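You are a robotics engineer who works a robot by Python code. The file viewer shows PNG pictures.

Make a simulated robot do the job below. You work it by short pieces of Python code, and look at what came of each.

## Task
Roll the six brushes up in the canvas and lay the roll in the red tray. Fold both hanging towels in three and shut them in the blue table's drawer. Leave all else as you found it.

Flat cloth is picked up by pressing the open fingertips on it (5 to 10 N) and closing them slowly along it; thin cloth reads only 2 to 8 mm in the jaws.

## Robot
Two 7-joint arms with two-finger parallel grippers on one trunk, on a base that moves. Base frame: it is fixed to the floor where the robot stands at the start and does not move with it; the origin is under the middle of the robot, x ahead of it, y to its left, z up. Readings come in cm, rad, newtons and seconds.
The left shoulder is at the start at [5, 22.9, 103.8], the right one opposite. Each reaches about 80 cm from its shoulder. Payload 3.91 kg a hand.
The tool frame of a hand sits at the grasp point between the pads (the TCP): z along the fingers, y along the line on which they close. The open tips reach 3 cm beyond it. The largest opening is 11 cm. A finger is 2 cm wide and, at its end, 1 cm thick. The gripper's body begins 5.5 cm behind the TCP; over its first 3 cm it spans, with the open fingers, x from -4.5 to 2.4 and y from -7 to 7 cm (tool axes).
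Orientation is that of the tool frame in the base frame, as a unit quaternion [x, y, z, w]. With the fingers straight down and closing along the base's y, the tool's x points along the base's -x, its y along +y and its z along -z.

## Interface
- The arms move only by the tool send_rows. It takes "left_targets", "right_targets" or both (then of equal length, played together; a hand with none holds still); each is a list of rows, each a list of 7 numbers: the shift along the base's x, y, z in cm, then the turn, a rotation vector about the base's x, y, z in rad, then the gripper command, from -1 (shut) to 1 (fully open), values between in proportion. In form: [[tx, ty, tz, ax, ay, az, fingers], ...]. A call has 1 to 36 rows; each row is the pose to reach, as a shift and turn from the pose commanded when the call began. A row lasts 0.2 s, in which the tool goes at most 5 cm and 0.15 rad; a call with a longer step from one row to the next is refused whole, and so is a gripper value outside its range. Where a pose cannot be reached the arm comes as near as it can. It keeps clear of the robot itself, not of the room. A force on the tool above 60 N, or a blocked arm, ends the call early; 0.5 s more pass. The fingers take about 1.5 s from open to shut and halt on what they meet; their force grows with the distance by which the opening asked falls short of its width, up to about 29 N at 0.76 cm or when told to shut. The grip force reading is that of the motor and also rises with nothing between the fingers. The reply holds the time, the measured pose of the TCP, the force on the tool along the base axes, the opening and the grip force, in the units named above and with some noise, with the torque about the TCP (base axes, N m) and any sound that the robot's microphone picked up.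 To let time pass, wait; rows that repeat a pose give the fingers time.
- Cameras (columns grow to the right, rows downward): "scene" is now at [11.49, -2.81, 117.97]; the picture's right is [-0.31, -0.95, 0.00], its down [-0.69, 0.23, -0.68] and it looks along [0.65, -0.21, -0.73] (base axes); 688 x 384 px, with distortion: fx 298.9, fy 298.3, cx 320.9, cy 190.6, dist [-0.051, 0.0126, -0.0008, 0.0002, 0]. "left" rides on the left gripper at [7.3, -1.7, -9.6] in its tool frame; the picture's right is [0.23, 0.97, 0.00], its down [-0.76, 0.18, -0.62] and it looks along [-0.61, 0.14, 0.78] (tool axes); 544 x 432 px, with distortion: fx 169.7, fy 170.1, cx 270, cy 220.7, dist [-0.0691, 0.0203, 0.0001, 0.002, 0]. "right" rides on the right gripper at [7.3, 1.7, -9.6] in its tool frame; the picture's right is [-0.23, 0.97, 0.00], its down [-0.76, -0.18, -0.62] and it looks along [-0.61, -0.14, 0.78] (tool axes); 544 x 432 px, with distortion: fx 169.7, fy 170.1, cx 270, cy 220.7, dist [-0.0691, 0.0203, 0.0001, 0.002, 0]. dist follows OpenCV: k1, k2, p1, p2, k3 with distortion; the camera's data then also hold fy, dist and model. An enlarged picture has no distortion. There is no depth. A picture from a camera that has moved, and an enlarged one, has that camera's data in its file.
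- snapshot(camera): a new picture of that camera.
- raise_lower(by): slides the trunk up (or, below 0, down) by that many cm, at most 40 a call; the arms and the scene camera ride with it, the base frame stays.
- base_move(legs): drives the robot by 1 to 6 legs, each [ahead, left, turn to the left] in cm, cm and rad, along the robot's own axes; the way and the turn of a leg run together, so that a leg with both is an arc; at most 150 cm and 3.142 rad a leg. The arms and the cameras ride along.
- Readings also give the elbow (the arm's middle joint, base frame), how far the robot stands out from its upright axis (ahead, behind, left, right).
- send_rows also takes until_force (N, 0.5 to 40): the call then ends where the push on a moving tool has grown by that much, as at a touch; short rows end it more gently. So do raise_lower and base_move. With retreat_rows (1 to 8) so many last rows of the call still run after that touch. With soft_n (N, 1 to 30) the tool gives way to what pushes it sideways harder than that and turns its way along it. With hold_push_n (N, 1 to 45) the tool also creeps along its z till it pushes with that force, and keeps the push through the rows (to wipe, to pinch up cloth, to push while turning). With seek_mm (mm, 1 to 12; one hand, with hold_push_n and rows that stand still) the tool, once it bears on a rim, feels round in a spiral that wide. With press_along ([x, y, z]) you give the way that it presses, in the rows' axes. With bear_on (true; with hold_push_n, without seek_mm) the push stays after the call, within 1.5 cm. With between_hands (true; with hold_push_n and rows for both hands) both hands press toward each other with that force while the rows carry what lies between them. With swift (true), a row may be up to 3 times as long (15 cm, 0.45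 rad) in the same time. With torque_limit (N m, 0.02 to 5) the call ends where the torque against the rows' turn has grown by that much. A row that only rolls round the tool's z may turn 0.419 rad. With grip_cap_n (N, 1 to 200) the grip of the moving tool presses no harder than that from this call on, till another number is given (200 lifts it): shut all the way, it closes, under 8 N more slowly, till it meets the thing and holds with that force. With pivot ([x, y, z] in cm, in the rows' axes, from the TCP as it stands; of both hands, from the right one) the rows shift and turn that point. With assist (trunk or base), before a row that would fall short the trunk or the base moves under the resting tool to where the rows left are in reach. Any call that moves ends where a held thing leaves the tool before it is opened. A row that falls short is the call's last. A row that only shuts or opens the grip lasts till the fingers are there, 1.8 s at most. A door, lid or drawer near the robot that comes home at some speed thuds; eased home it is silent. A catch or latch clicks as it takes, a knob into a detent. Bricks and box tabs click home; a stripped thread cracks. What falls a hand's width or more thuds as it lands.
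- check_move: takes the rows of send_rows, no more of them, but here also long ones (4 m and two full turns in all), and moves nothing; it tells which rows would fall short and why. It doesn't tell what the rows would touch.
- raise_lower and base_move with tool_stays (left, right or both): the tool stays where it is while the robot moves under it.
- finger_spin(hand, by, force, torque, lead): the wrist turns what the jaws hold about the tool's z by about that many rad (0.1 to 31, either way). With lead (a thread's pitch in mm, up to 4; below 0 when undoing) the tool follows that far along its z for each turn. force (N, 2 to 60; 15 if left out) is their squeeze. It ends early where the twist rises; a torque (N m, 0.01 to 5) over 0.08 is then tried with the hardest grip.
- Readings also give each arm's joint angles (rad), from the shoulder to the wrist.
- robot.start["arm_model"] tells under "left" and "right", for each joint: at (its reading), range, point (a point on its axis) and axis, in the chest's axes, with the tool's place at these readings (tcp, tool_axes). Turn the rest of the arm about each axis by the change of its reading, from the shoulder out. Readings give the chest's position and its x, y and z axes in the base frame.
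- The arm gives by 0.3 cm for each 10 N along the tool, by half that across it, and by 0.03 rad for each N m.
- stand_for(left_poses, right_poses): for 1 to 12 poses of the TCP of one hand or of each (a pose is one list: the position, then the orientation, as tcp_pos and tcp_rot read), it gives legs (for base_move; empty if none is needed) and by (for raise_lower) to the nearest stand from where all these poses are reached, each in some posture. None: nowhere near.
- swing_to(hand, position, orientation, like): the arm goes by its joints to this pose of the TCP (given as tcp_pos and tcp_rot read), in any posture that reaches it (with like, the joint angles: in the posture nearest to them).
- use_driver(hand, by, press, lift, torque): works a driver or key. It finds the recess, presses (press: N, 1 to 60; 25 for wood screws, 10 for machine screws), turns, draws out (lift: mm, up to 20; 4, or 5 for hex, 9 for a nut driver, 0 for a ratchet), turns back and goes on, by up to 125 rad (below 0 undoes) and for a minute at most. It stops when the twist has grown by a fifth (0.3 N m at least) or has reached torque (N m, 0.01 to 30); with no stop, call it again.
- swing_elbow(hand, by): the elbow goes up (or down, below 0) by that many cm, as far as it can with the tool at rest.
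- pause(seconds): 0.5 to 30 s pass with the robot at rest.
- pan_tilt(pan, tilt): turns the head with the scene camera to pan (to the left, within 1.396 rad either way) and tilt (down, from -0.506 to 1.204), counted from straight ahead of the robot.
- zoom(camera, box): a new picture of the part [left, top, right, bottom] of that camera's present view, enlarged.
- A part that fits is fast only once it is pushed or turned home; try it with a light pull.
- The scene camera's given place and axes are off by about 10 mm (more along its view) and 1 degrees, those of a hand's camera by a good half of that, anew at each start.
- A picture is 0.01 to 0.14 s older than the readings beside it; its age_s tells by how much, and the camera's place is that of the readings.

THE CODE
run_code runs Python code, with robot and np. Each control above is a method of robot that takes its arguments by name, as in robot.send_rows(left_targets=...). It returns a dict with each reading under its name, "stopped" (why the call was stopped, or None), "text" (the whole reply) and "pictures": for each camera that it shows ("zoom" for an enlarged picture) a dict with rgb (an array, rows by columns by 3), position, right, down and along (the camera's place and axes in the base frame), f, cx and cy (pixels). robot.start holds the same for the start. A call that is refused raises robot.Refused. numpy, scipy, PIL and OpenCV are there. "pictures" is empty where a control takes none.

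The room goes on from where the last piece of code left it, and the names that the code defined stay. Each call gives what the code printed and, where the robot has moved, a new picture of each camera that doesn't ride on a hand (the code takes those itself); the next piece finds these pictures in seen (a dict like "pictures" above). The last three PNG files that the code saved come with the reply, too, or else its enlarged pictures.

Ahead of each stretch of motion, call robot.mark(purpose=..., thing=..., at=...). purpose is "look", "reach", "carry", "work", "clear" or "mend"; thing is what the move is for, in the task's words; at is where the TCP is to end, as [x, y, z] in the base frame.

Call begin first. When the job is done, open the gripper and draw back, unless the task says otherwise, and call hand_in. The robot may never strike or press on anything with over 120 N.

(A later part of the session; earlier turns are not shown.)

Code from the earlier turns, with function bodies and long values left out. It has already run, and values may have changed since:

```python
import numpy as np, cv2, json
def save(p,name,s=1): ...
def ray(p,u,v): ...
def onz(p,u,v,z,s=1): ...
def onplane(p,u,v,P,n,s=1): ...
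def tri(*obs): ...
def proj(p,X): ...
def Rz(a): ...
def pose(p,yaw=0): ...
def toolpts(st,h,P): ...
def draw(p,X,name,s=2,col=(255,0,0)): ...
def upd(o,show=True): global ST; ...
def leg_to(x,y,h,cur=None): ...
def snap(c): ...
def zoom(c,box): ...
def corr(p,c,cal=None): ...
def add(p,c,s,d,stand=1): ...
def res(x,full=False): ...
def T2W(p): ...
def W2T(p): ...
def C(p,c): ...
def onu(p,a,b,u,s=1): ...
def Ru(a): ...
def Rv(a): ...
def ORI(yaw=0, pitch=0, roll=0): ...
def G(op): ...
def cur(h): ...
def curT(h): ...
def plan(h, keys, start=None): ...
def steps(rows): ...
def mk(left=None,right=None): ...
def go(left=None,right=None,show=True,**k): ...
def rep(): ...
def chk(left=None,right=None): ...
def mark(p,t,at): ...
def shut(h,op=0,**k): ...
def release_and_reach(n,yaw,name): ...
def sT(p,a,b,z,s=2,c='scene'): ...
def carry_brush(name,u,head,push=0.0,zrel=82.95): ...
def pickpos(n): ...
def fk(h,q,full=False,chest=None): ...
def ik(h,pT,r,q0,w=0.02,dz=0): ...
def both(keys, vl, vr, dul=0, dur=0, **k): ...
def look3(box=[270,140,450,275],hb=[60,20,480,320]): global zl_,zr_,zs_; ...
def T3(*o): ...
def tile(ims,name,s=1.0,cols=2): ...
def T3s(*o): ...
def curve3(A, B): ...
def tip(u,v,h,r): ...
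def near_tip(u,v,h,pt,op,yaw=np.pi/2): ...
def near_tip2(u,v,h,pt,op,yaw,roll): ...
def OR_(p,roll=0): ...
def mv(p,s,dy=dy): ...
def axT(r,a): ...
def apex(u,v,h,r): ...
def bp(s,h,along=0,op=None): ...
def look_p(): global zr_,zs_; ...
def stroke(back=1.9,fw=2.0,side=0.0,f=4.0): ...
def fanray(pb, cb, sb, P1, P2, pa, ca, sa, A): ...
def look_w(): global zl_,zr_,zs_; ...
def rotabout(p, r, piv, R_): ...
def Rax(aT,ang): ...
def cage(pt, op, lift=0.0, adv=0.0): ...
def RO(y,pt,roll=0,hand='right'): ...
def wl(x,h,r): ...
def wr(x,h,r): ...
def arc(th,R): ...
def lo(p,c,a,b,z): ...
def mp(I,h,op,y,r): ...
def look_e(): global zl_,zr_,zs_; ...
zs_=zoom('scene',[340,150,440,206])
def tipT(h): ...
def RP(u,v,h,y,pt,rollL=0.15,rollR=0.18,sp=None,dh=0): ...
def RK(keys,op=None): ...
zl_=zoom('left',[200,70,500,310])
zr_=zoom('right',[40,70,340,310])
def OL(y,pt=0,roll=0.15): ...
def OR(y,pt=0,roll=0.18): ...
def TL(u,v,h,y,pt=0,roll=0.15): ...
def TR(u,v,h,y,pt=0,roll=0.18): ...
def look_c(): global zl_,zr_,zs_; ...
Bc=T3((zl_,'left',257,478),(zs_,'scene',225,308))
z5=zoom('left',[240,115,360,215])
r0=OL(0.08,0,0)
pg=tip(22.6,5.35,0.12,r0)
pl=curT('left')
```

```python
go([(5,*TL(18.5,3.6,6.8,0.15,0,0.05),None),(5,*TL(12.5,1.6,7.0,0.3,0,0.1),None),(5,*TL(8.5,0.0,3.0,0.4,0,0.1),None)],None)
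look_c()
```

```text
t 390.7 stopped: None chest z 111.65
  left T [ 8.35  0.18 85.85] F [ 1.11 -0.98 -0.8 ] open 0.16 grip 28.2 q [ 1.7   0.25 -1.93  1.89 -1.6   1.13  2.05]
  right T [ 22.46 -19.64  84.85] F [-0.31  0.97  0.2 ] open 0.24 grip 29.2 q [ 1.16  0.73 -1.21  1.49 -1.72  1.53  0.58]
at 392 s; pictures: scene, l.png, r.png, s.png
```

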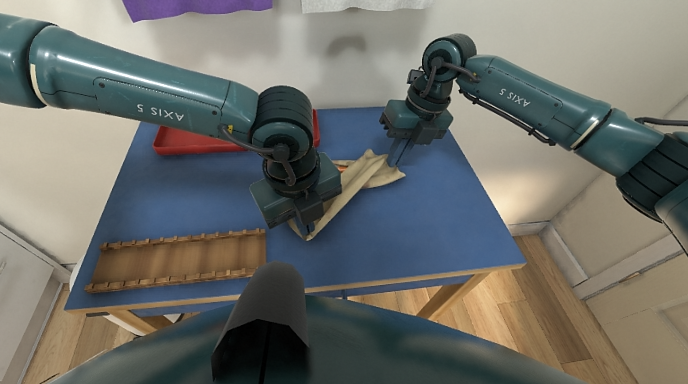

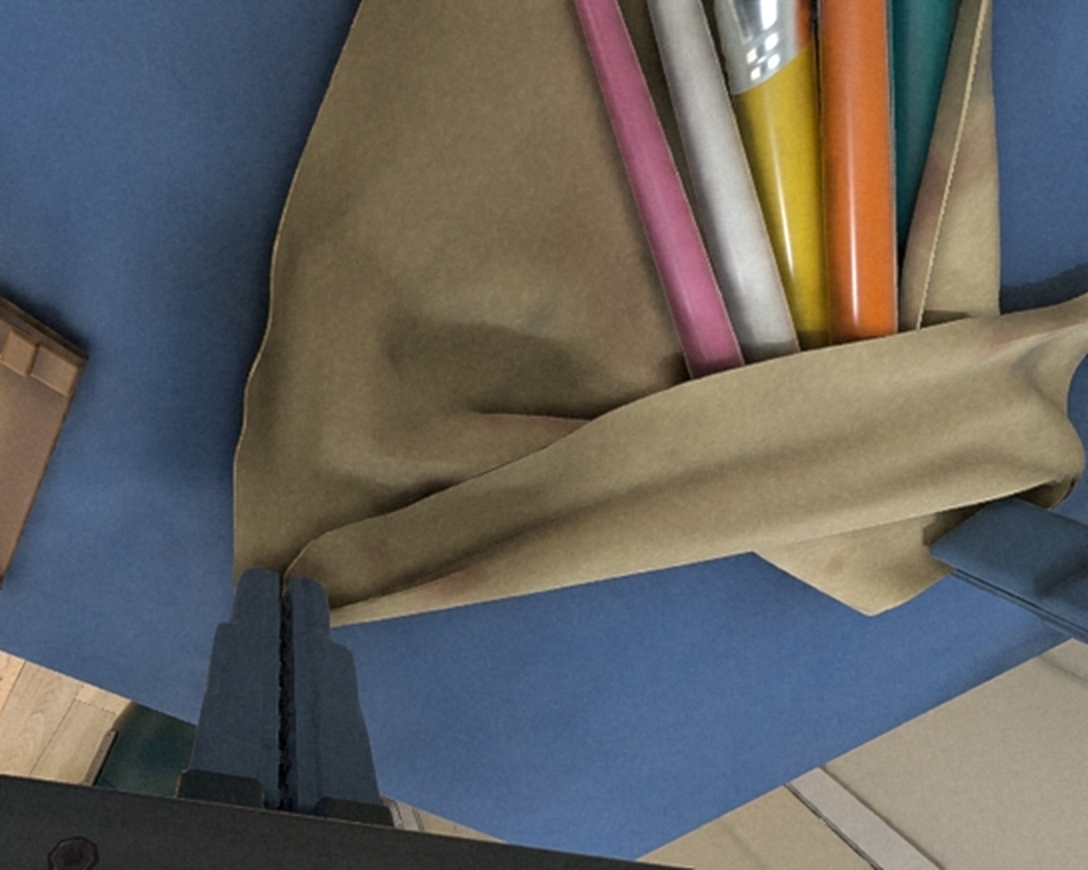

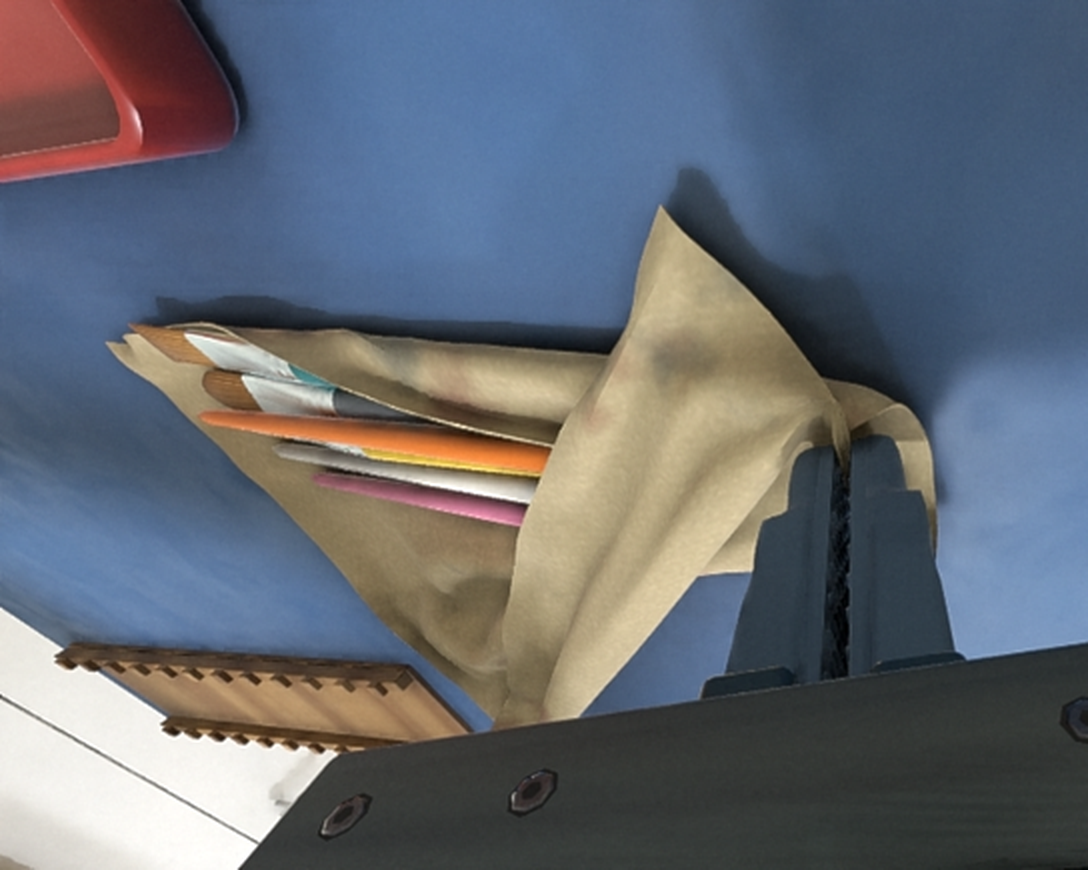

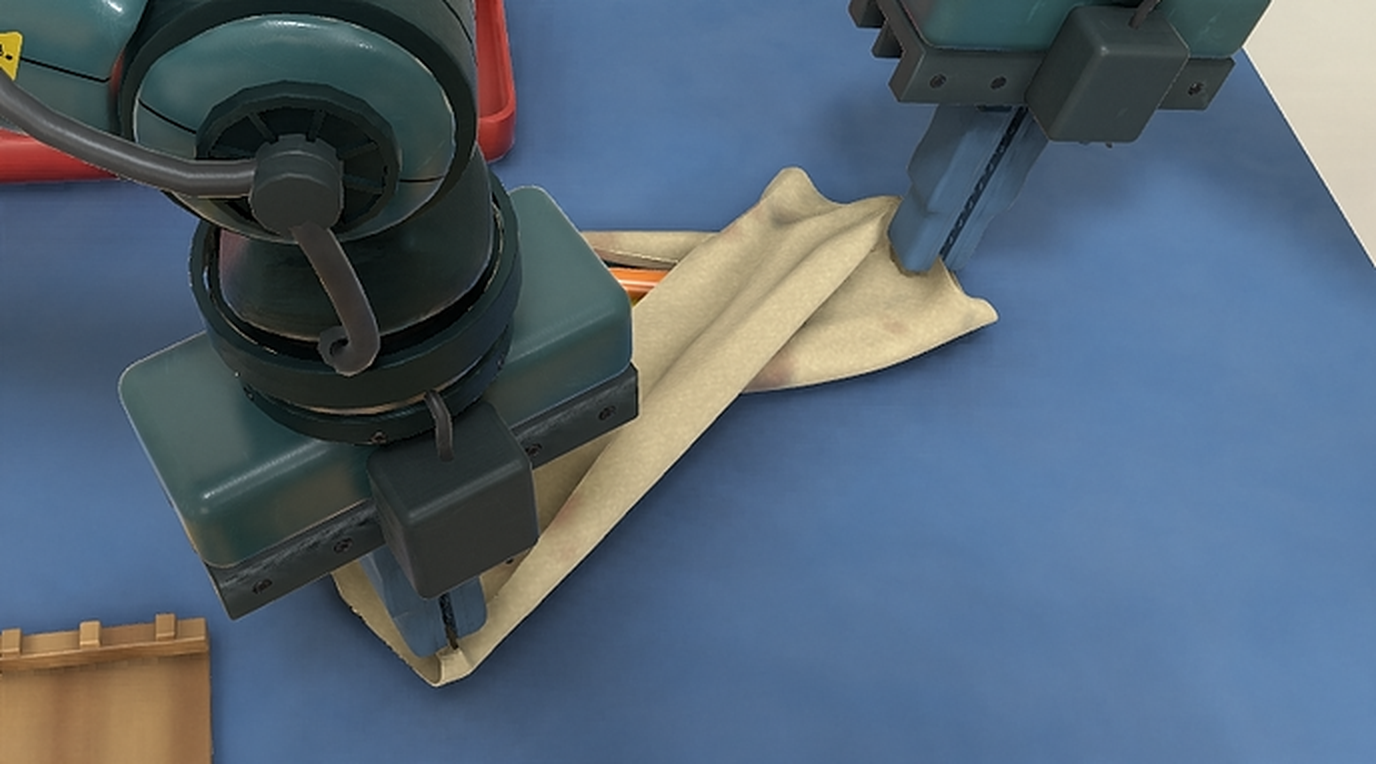

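```python
mark('mend','canvas flap',TL(25.5,4.5,0.2,0.1)[0])
go([(3,*TL(8.7,0.0,1.2,0.4,0,0.1),None),(3,None,None,1.8),(3,*TL(9.2,0.8,4.5,0.35,0,0.1),None),(9,*TL(24.8,4.8,3.4,0.1,0,0.05),2.6)],None)
zl_=zoom('left',[200,110,420,286]);save(zl_,'l.png',2)
zr_=zoom('right',[20,80,260,272]);save(zr_,'r.png',2)
zs_=zoom('scene',[230,120,470,254]);save(zs_,'s.png',2)
```

```text
t 396.0 stopped: None chest z 111.75
  left T [24.8   4.98 86.29] F [ 0.24 -0.38 -0.6 ] open 2.43 grip 0.0 q [ 1.62  0.23 -1.87  1.25 -1.41  1.27  1.11]
  right T [ 22.47 -19.66  84.85] F [0.14 0.52 0.2 ] open 0.24 grip 29.0 q [ 1.16  0.73 -1.21  1.49 -1.73  1.53  0.57]
at 396 s; pictures: scene, l.png, r.png, s.png
```

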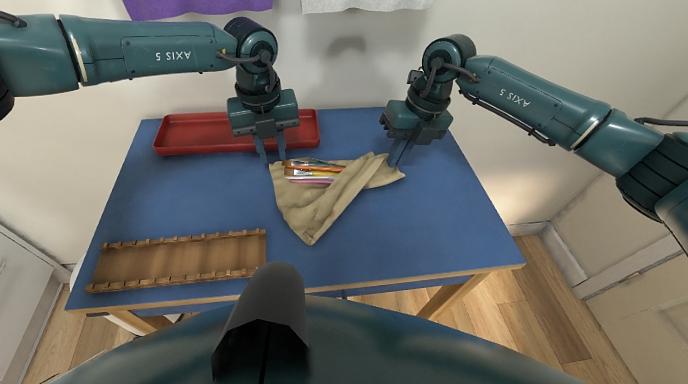

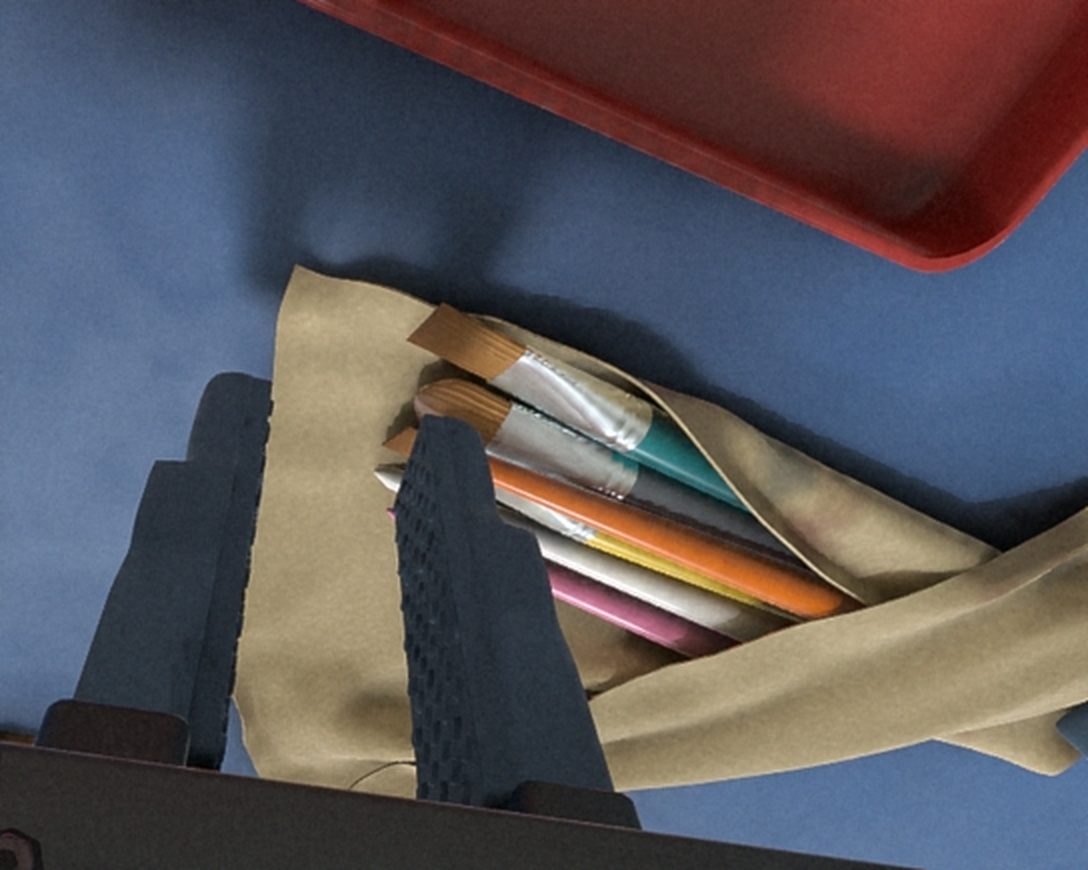

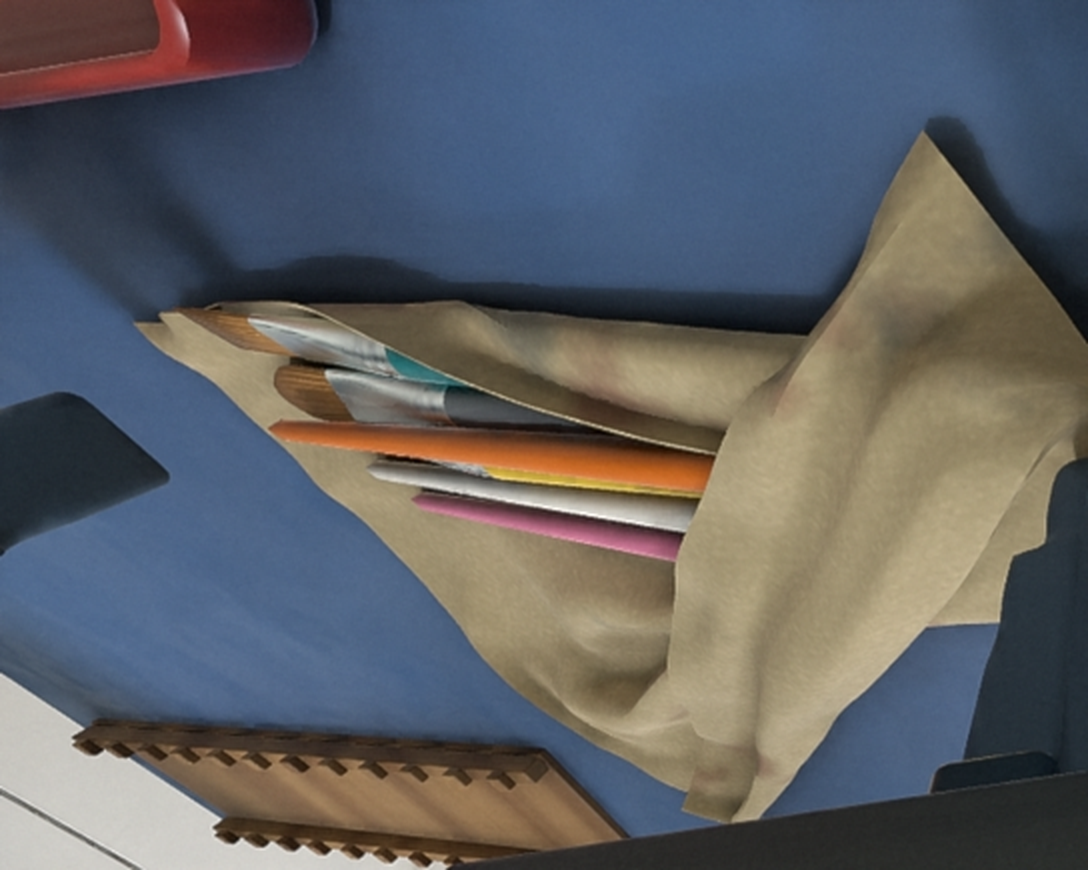

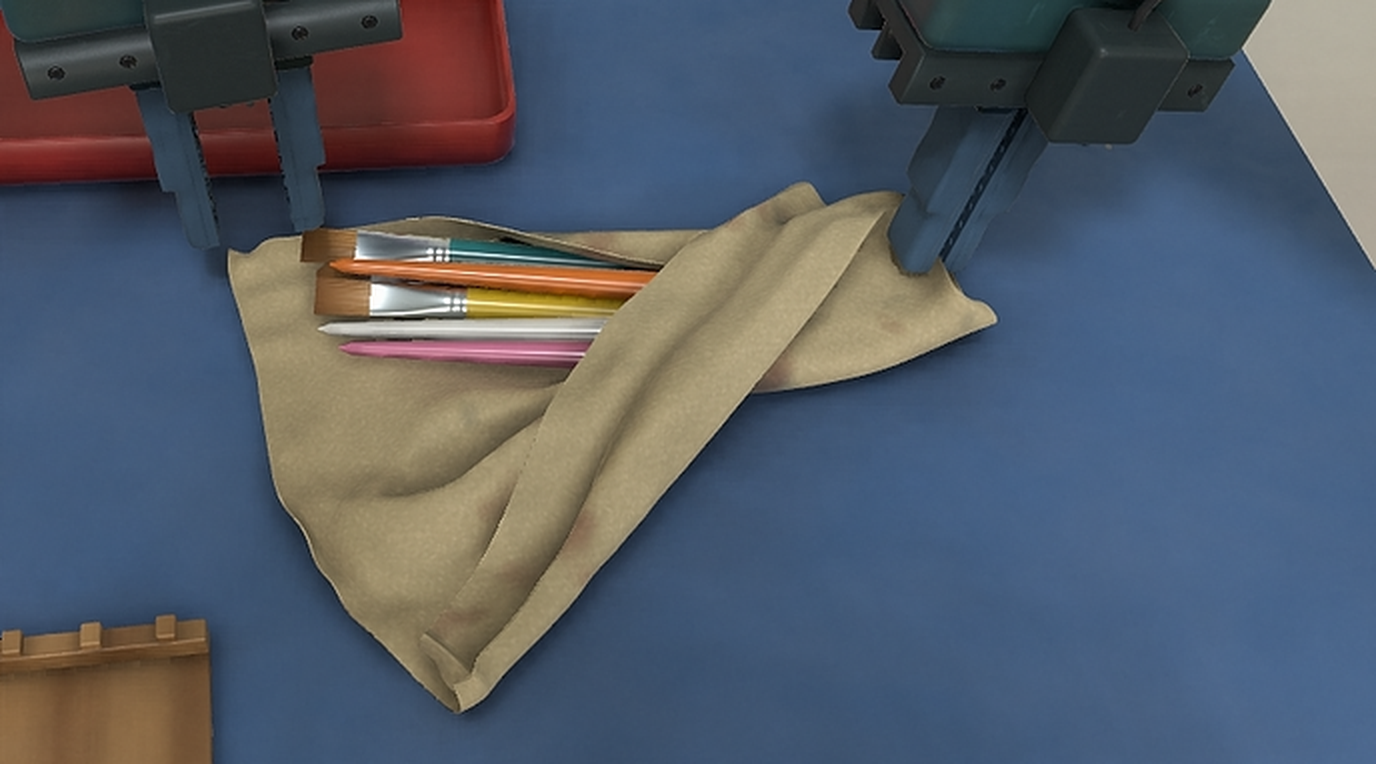

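```python
rep()
look3()
```

```text
t 396.0 stopped: None chest z 111.75
  left T [24.8   4.98 86.29] F [ 0.24 -0.38 -0.6 ] open 2.43 grip 0.0 q [ 1.62  0.23 -1.87  1.25 -1.41  1.27  1.11]
  right T [ 22.47 -19.66  84.85] F [0.14 0.52 0.2 ] open 0.24 grip 29.0 q [ 1.16  0.73 -1.21  1.49 -1.73  1.53  0.57]
at 396 s; pictures: l.png, r.png, s.png
```

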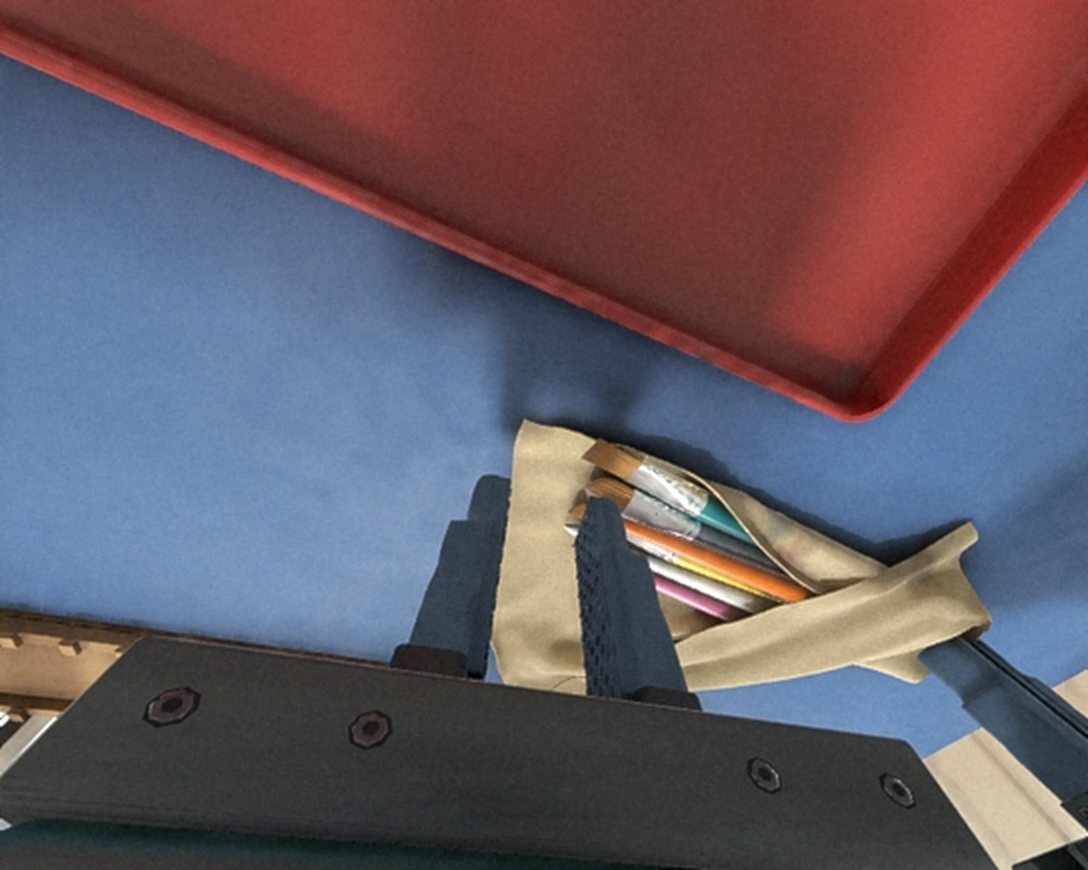

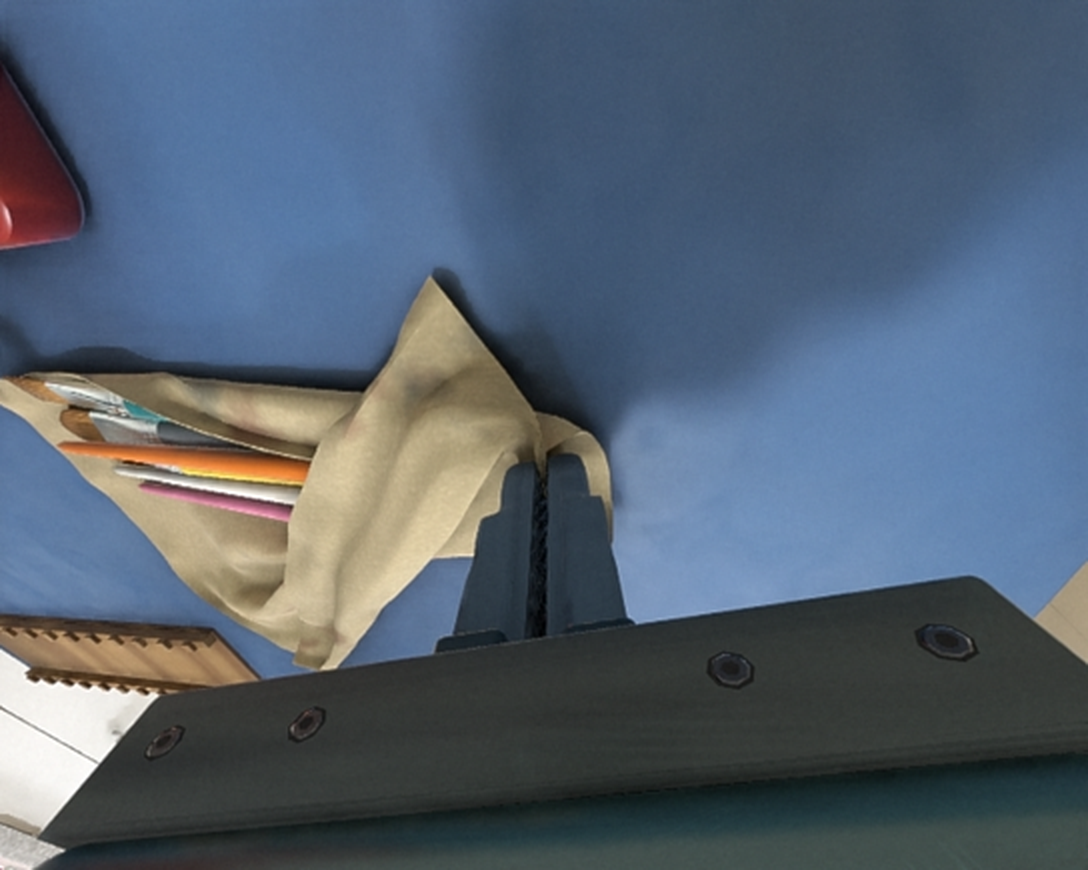

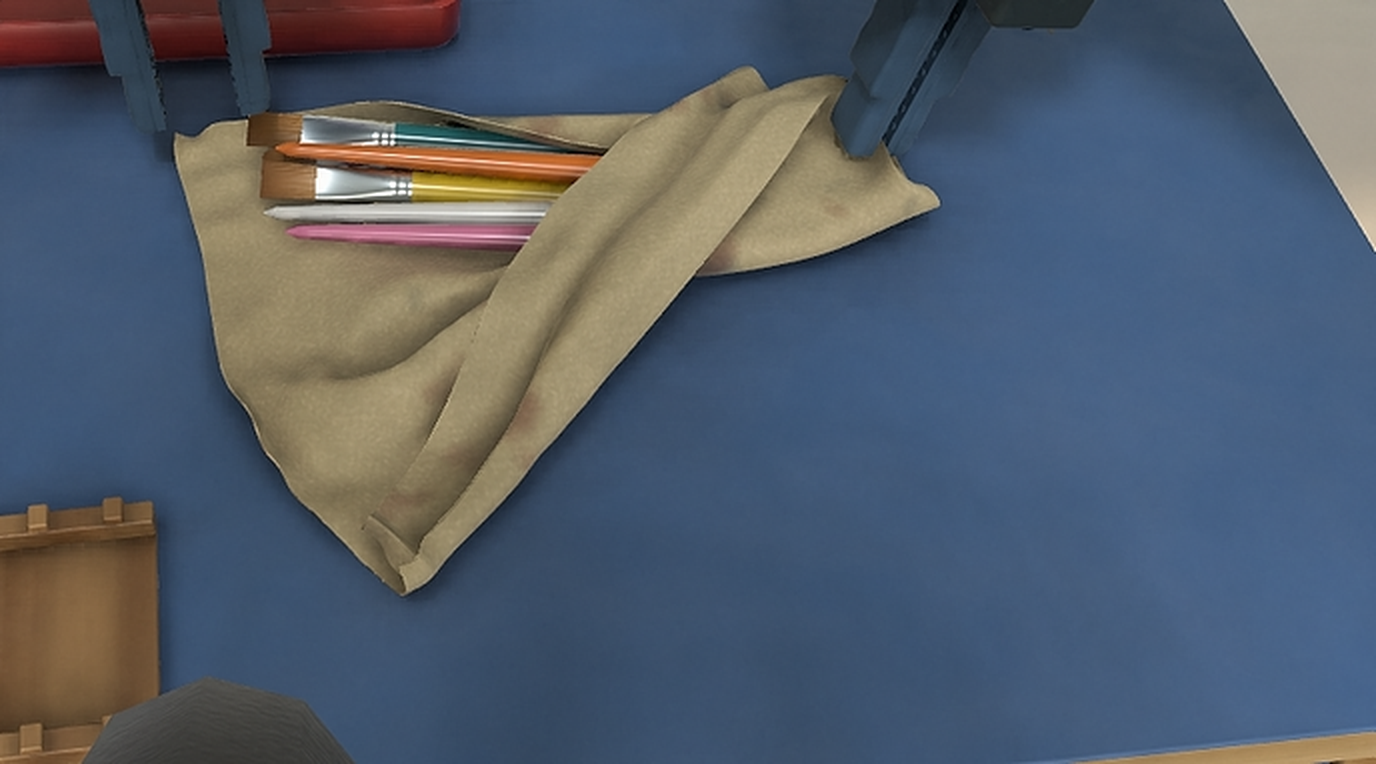

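```python
print('corner',T3((zl_,'left',525,421),(zs_,'scene',176,134)))
print('teal far tip',T3((zl_,'left',597,438),(zs_,'scene',248,117)))
print('teal near tip',T3((zl_,'left',583,457),(zs_,'scene',247,145)))
for nm,(a,b,z) in dict(corner=(176,134,80.0),e1=(215,122,80.3),e2=(247,118,80.3),e3=(385,102,81.2),side1=(200,250,79.8),side2=(222,375,79.8),side3=(295,497,79.8),Bfold=(405,595,79.8),Bc=(367,517,80.3),yel=(260,198,80.2),wh=(263,212,80.2),pk=(287,232,80.2),orng=(273,149,81.2),Rc=(940,203,79.8),Bt=(752,68,80.5)).items():
    print(nm,sT(zs_,a,b,z))
print(tipT('left'),tipT('right'))
zl_=zoom('left',[230,140,350,236]);save(zl_,'l.png',2)
zs_=zoom('scene',[280,145,340,180]);save(zs_,'s.png',2)
zr_=zoom('right',[40,120,200,248]);save(zr_,'r.png',2)
```

```text
corner (array([26.43,  5.88, 80.28]), 0.05)
teal far tip (array([26.75,  3.22, 80.6 ]), 0.05)
teal near tip (array([25.74,  3.32, 80.18]), 0.05)
corner [26.69  5.96 80.  ]
e1 [26.88  4.49 80.3 ]
e2 [26.98  3.31 80.3 ]
e3 [26.45 -1.78 81.2 ]
side1 [21.15  5.18 79.8 ]
side2 [15.67  4.55 79.8 ]
side3 [10.74  2.4  79.8 ]
Bfold [ 6.97 -0.71 79.8 ]
Bc [ 9.49  0.23 80.3 ]
yel [23.04  2.99 80.2 ]
wh [22.37  2.91 80.2 ]
pk [21.35  2.11 80.2 ]
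orng [24.45  2.4  81.2 ]
Rc [ 20.88 -21.54  79.8 ]
Bt [ 27.72 -15.98  80.5 ]
[24.81  4.83 83.29] [ 22.4  -19.13  81.9 ]
at 396 s; pictures: l.png, s.png, r.png
```

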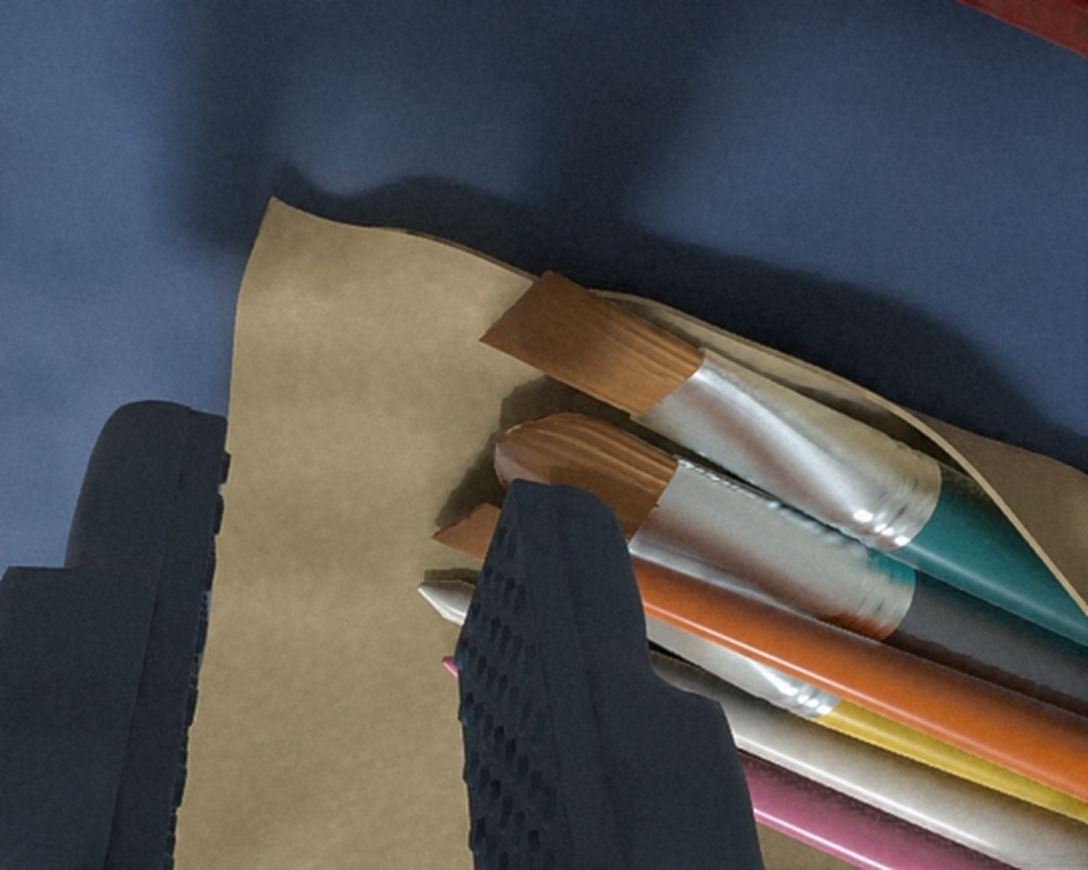

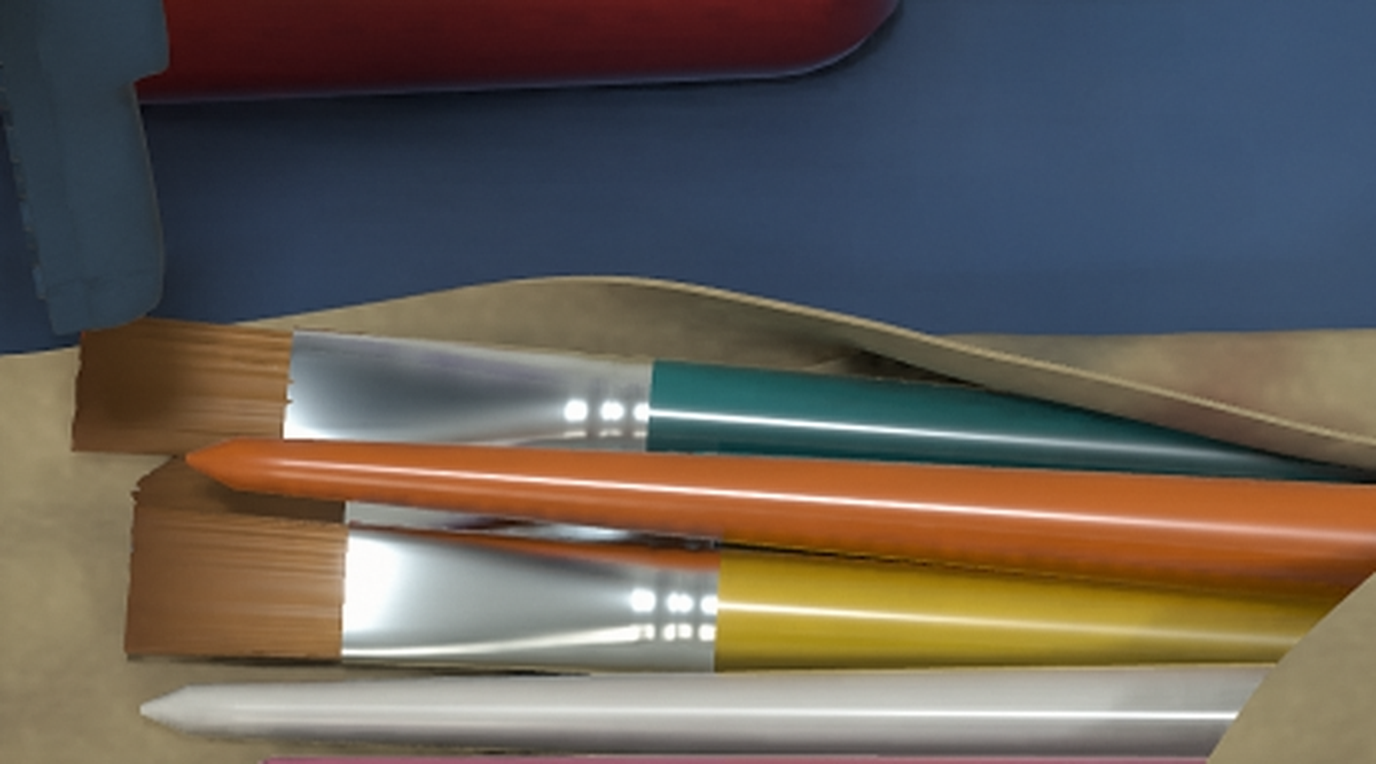

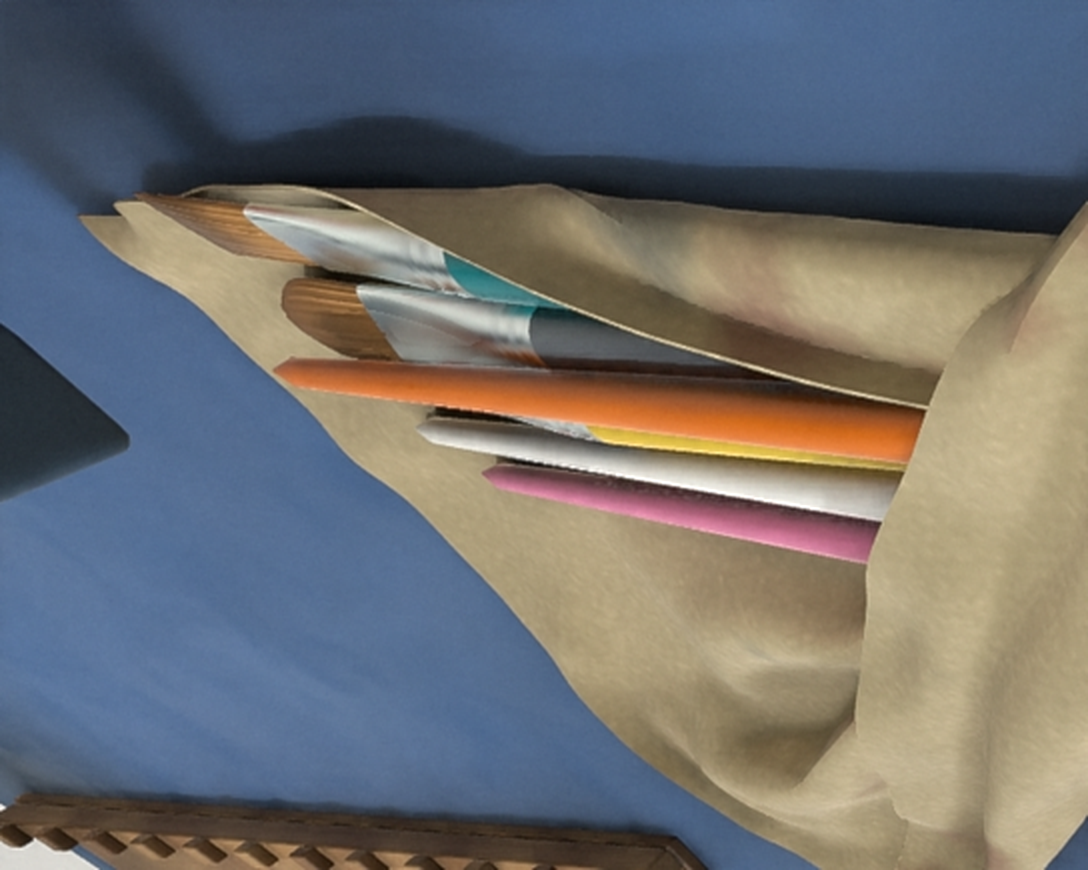

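```python
p,r=TL(25.7,5.7,0.5,0.05,0,0.05)
mark('mend','canvas',p)
go(left=[(2,*TL(25.6,5.7,2.0,0.05,0,0.05),2.4),(2,p,r,2.4)],show=False)
go(left=[(5,None,None,2.4)],hold_push_n=6)
look_e()
```

```text
t 398.3 stopped: None chest z 111.73
  left T [25.65  5.82 82.82] F [-1.06  0.49  7.4 ] open 2.44 grip 0.7 q [ 1.55  0.21 -1.89  1.18 -1.44  1.23  1.01]
  right T [ 22.43 -19.67  84.88] F [0.24 0.53 0.2 ] open 0.24 grip 29.2 q [ 1.16  0.73 -1.21  1.49 -1.73  1.53  0.57]
at 398 s; pictures: scene, l.png, r.png, s.png
```

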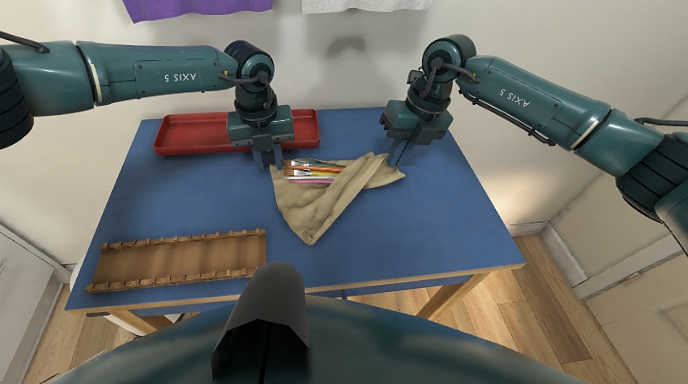

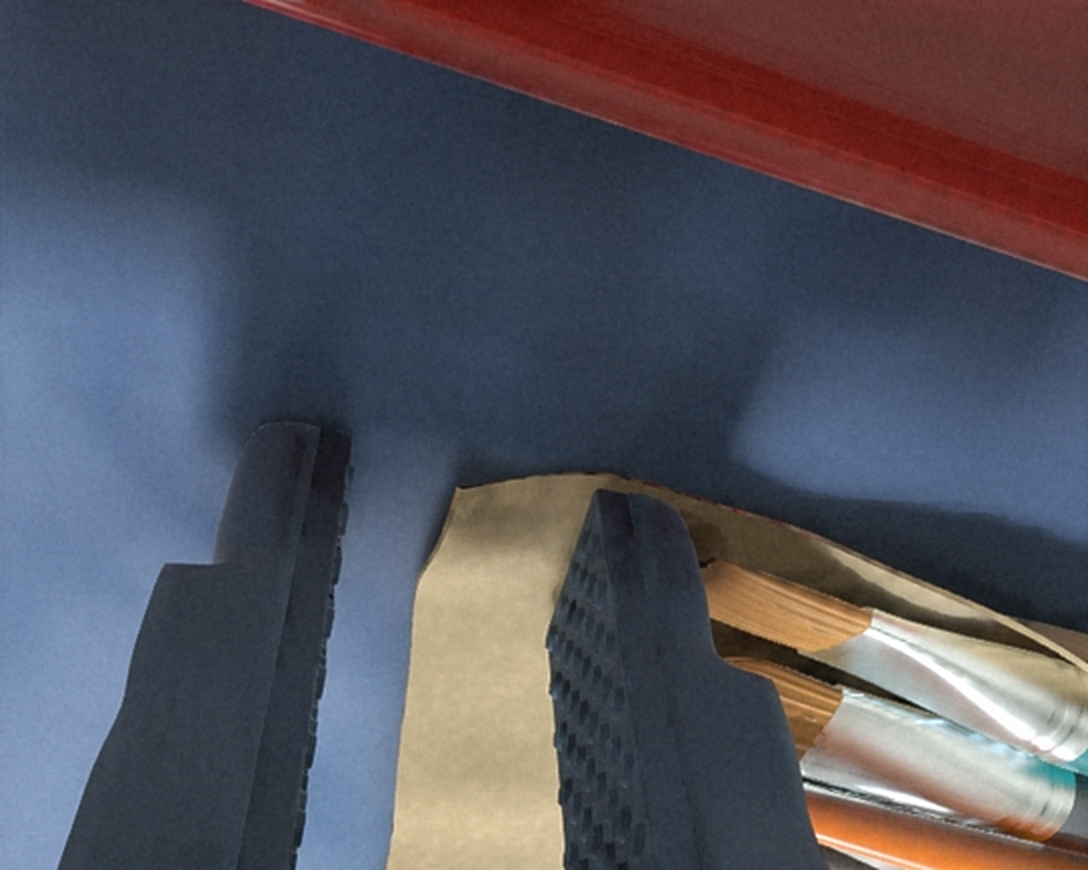

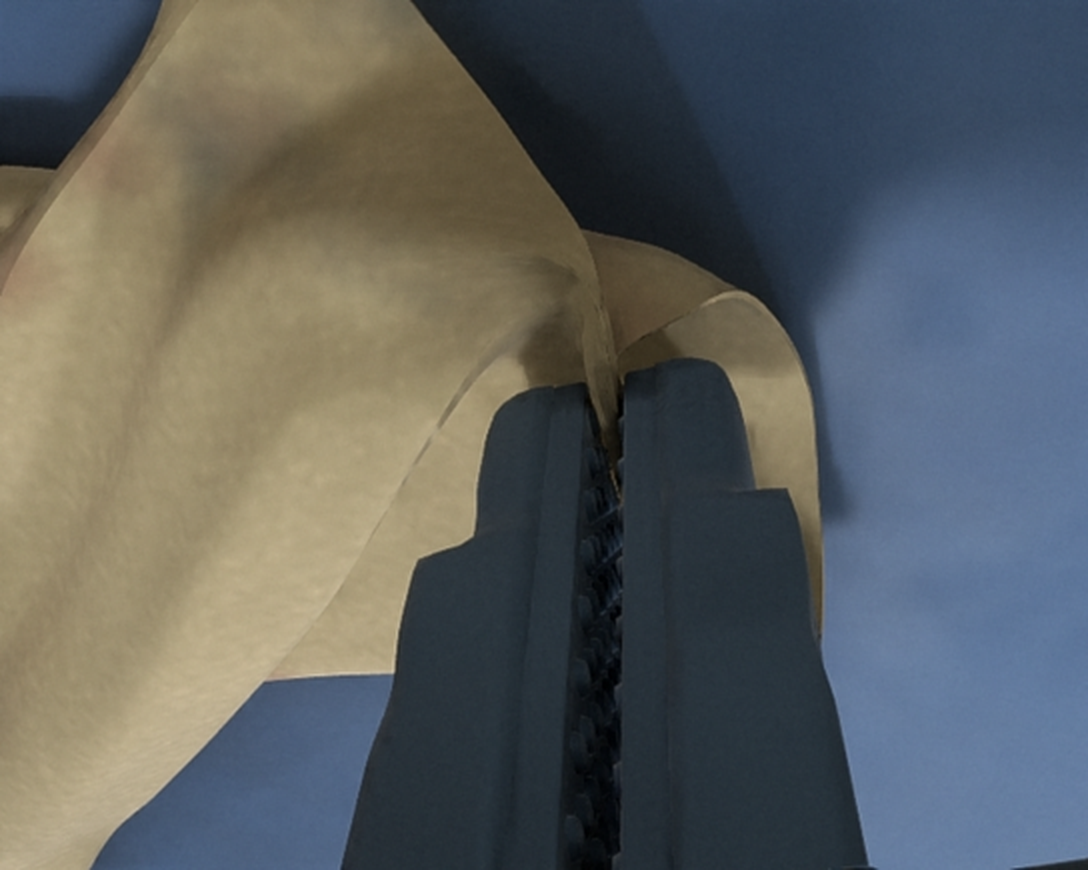

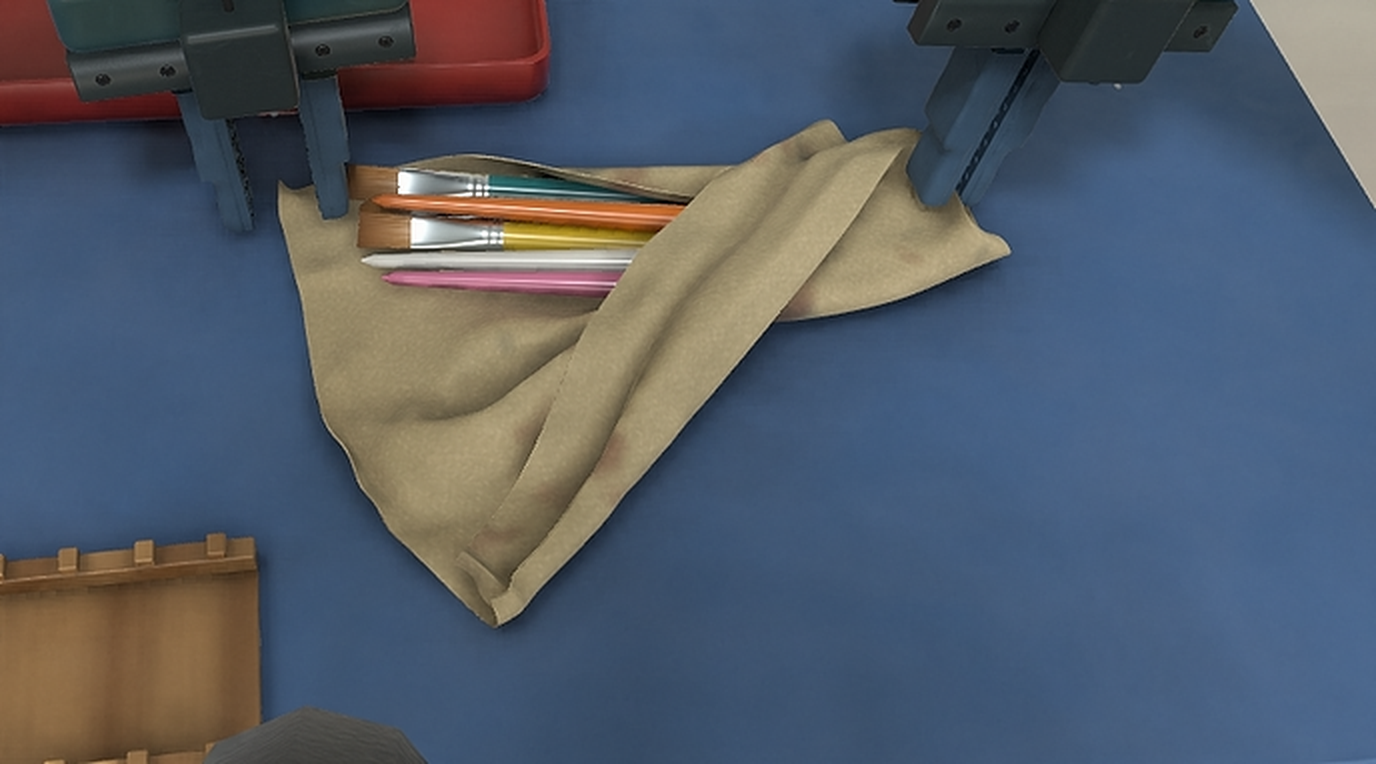

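```python
p=curT('left');q=p+np.array([0.05,-1.1,0])
go(left=[(8,q,None,0.15),(1,q,None,0)],hold_push_n=4,show=False)
shut('left');rep()
look_e()
```

```text
t 400.8 stopped: None chest z 111.72
  left T [25.74  4.71 82.8 ] F [0.11 0.82 3.6 ] open 0.16 grip 29.1 q [ 1.54  0.18 -1.88  1.15 -1.43  1.23  1.01]
  right T [ 22.45 -19.66  84.87] F [0.36 0.34 0.1 ] open 0.24 grip 29.3 q [ 1.16  0.73 -1.21  1.49 -1.73  1.53  0.57]
at 401 s; pictures: scene, l.png, r.png, s.png
```

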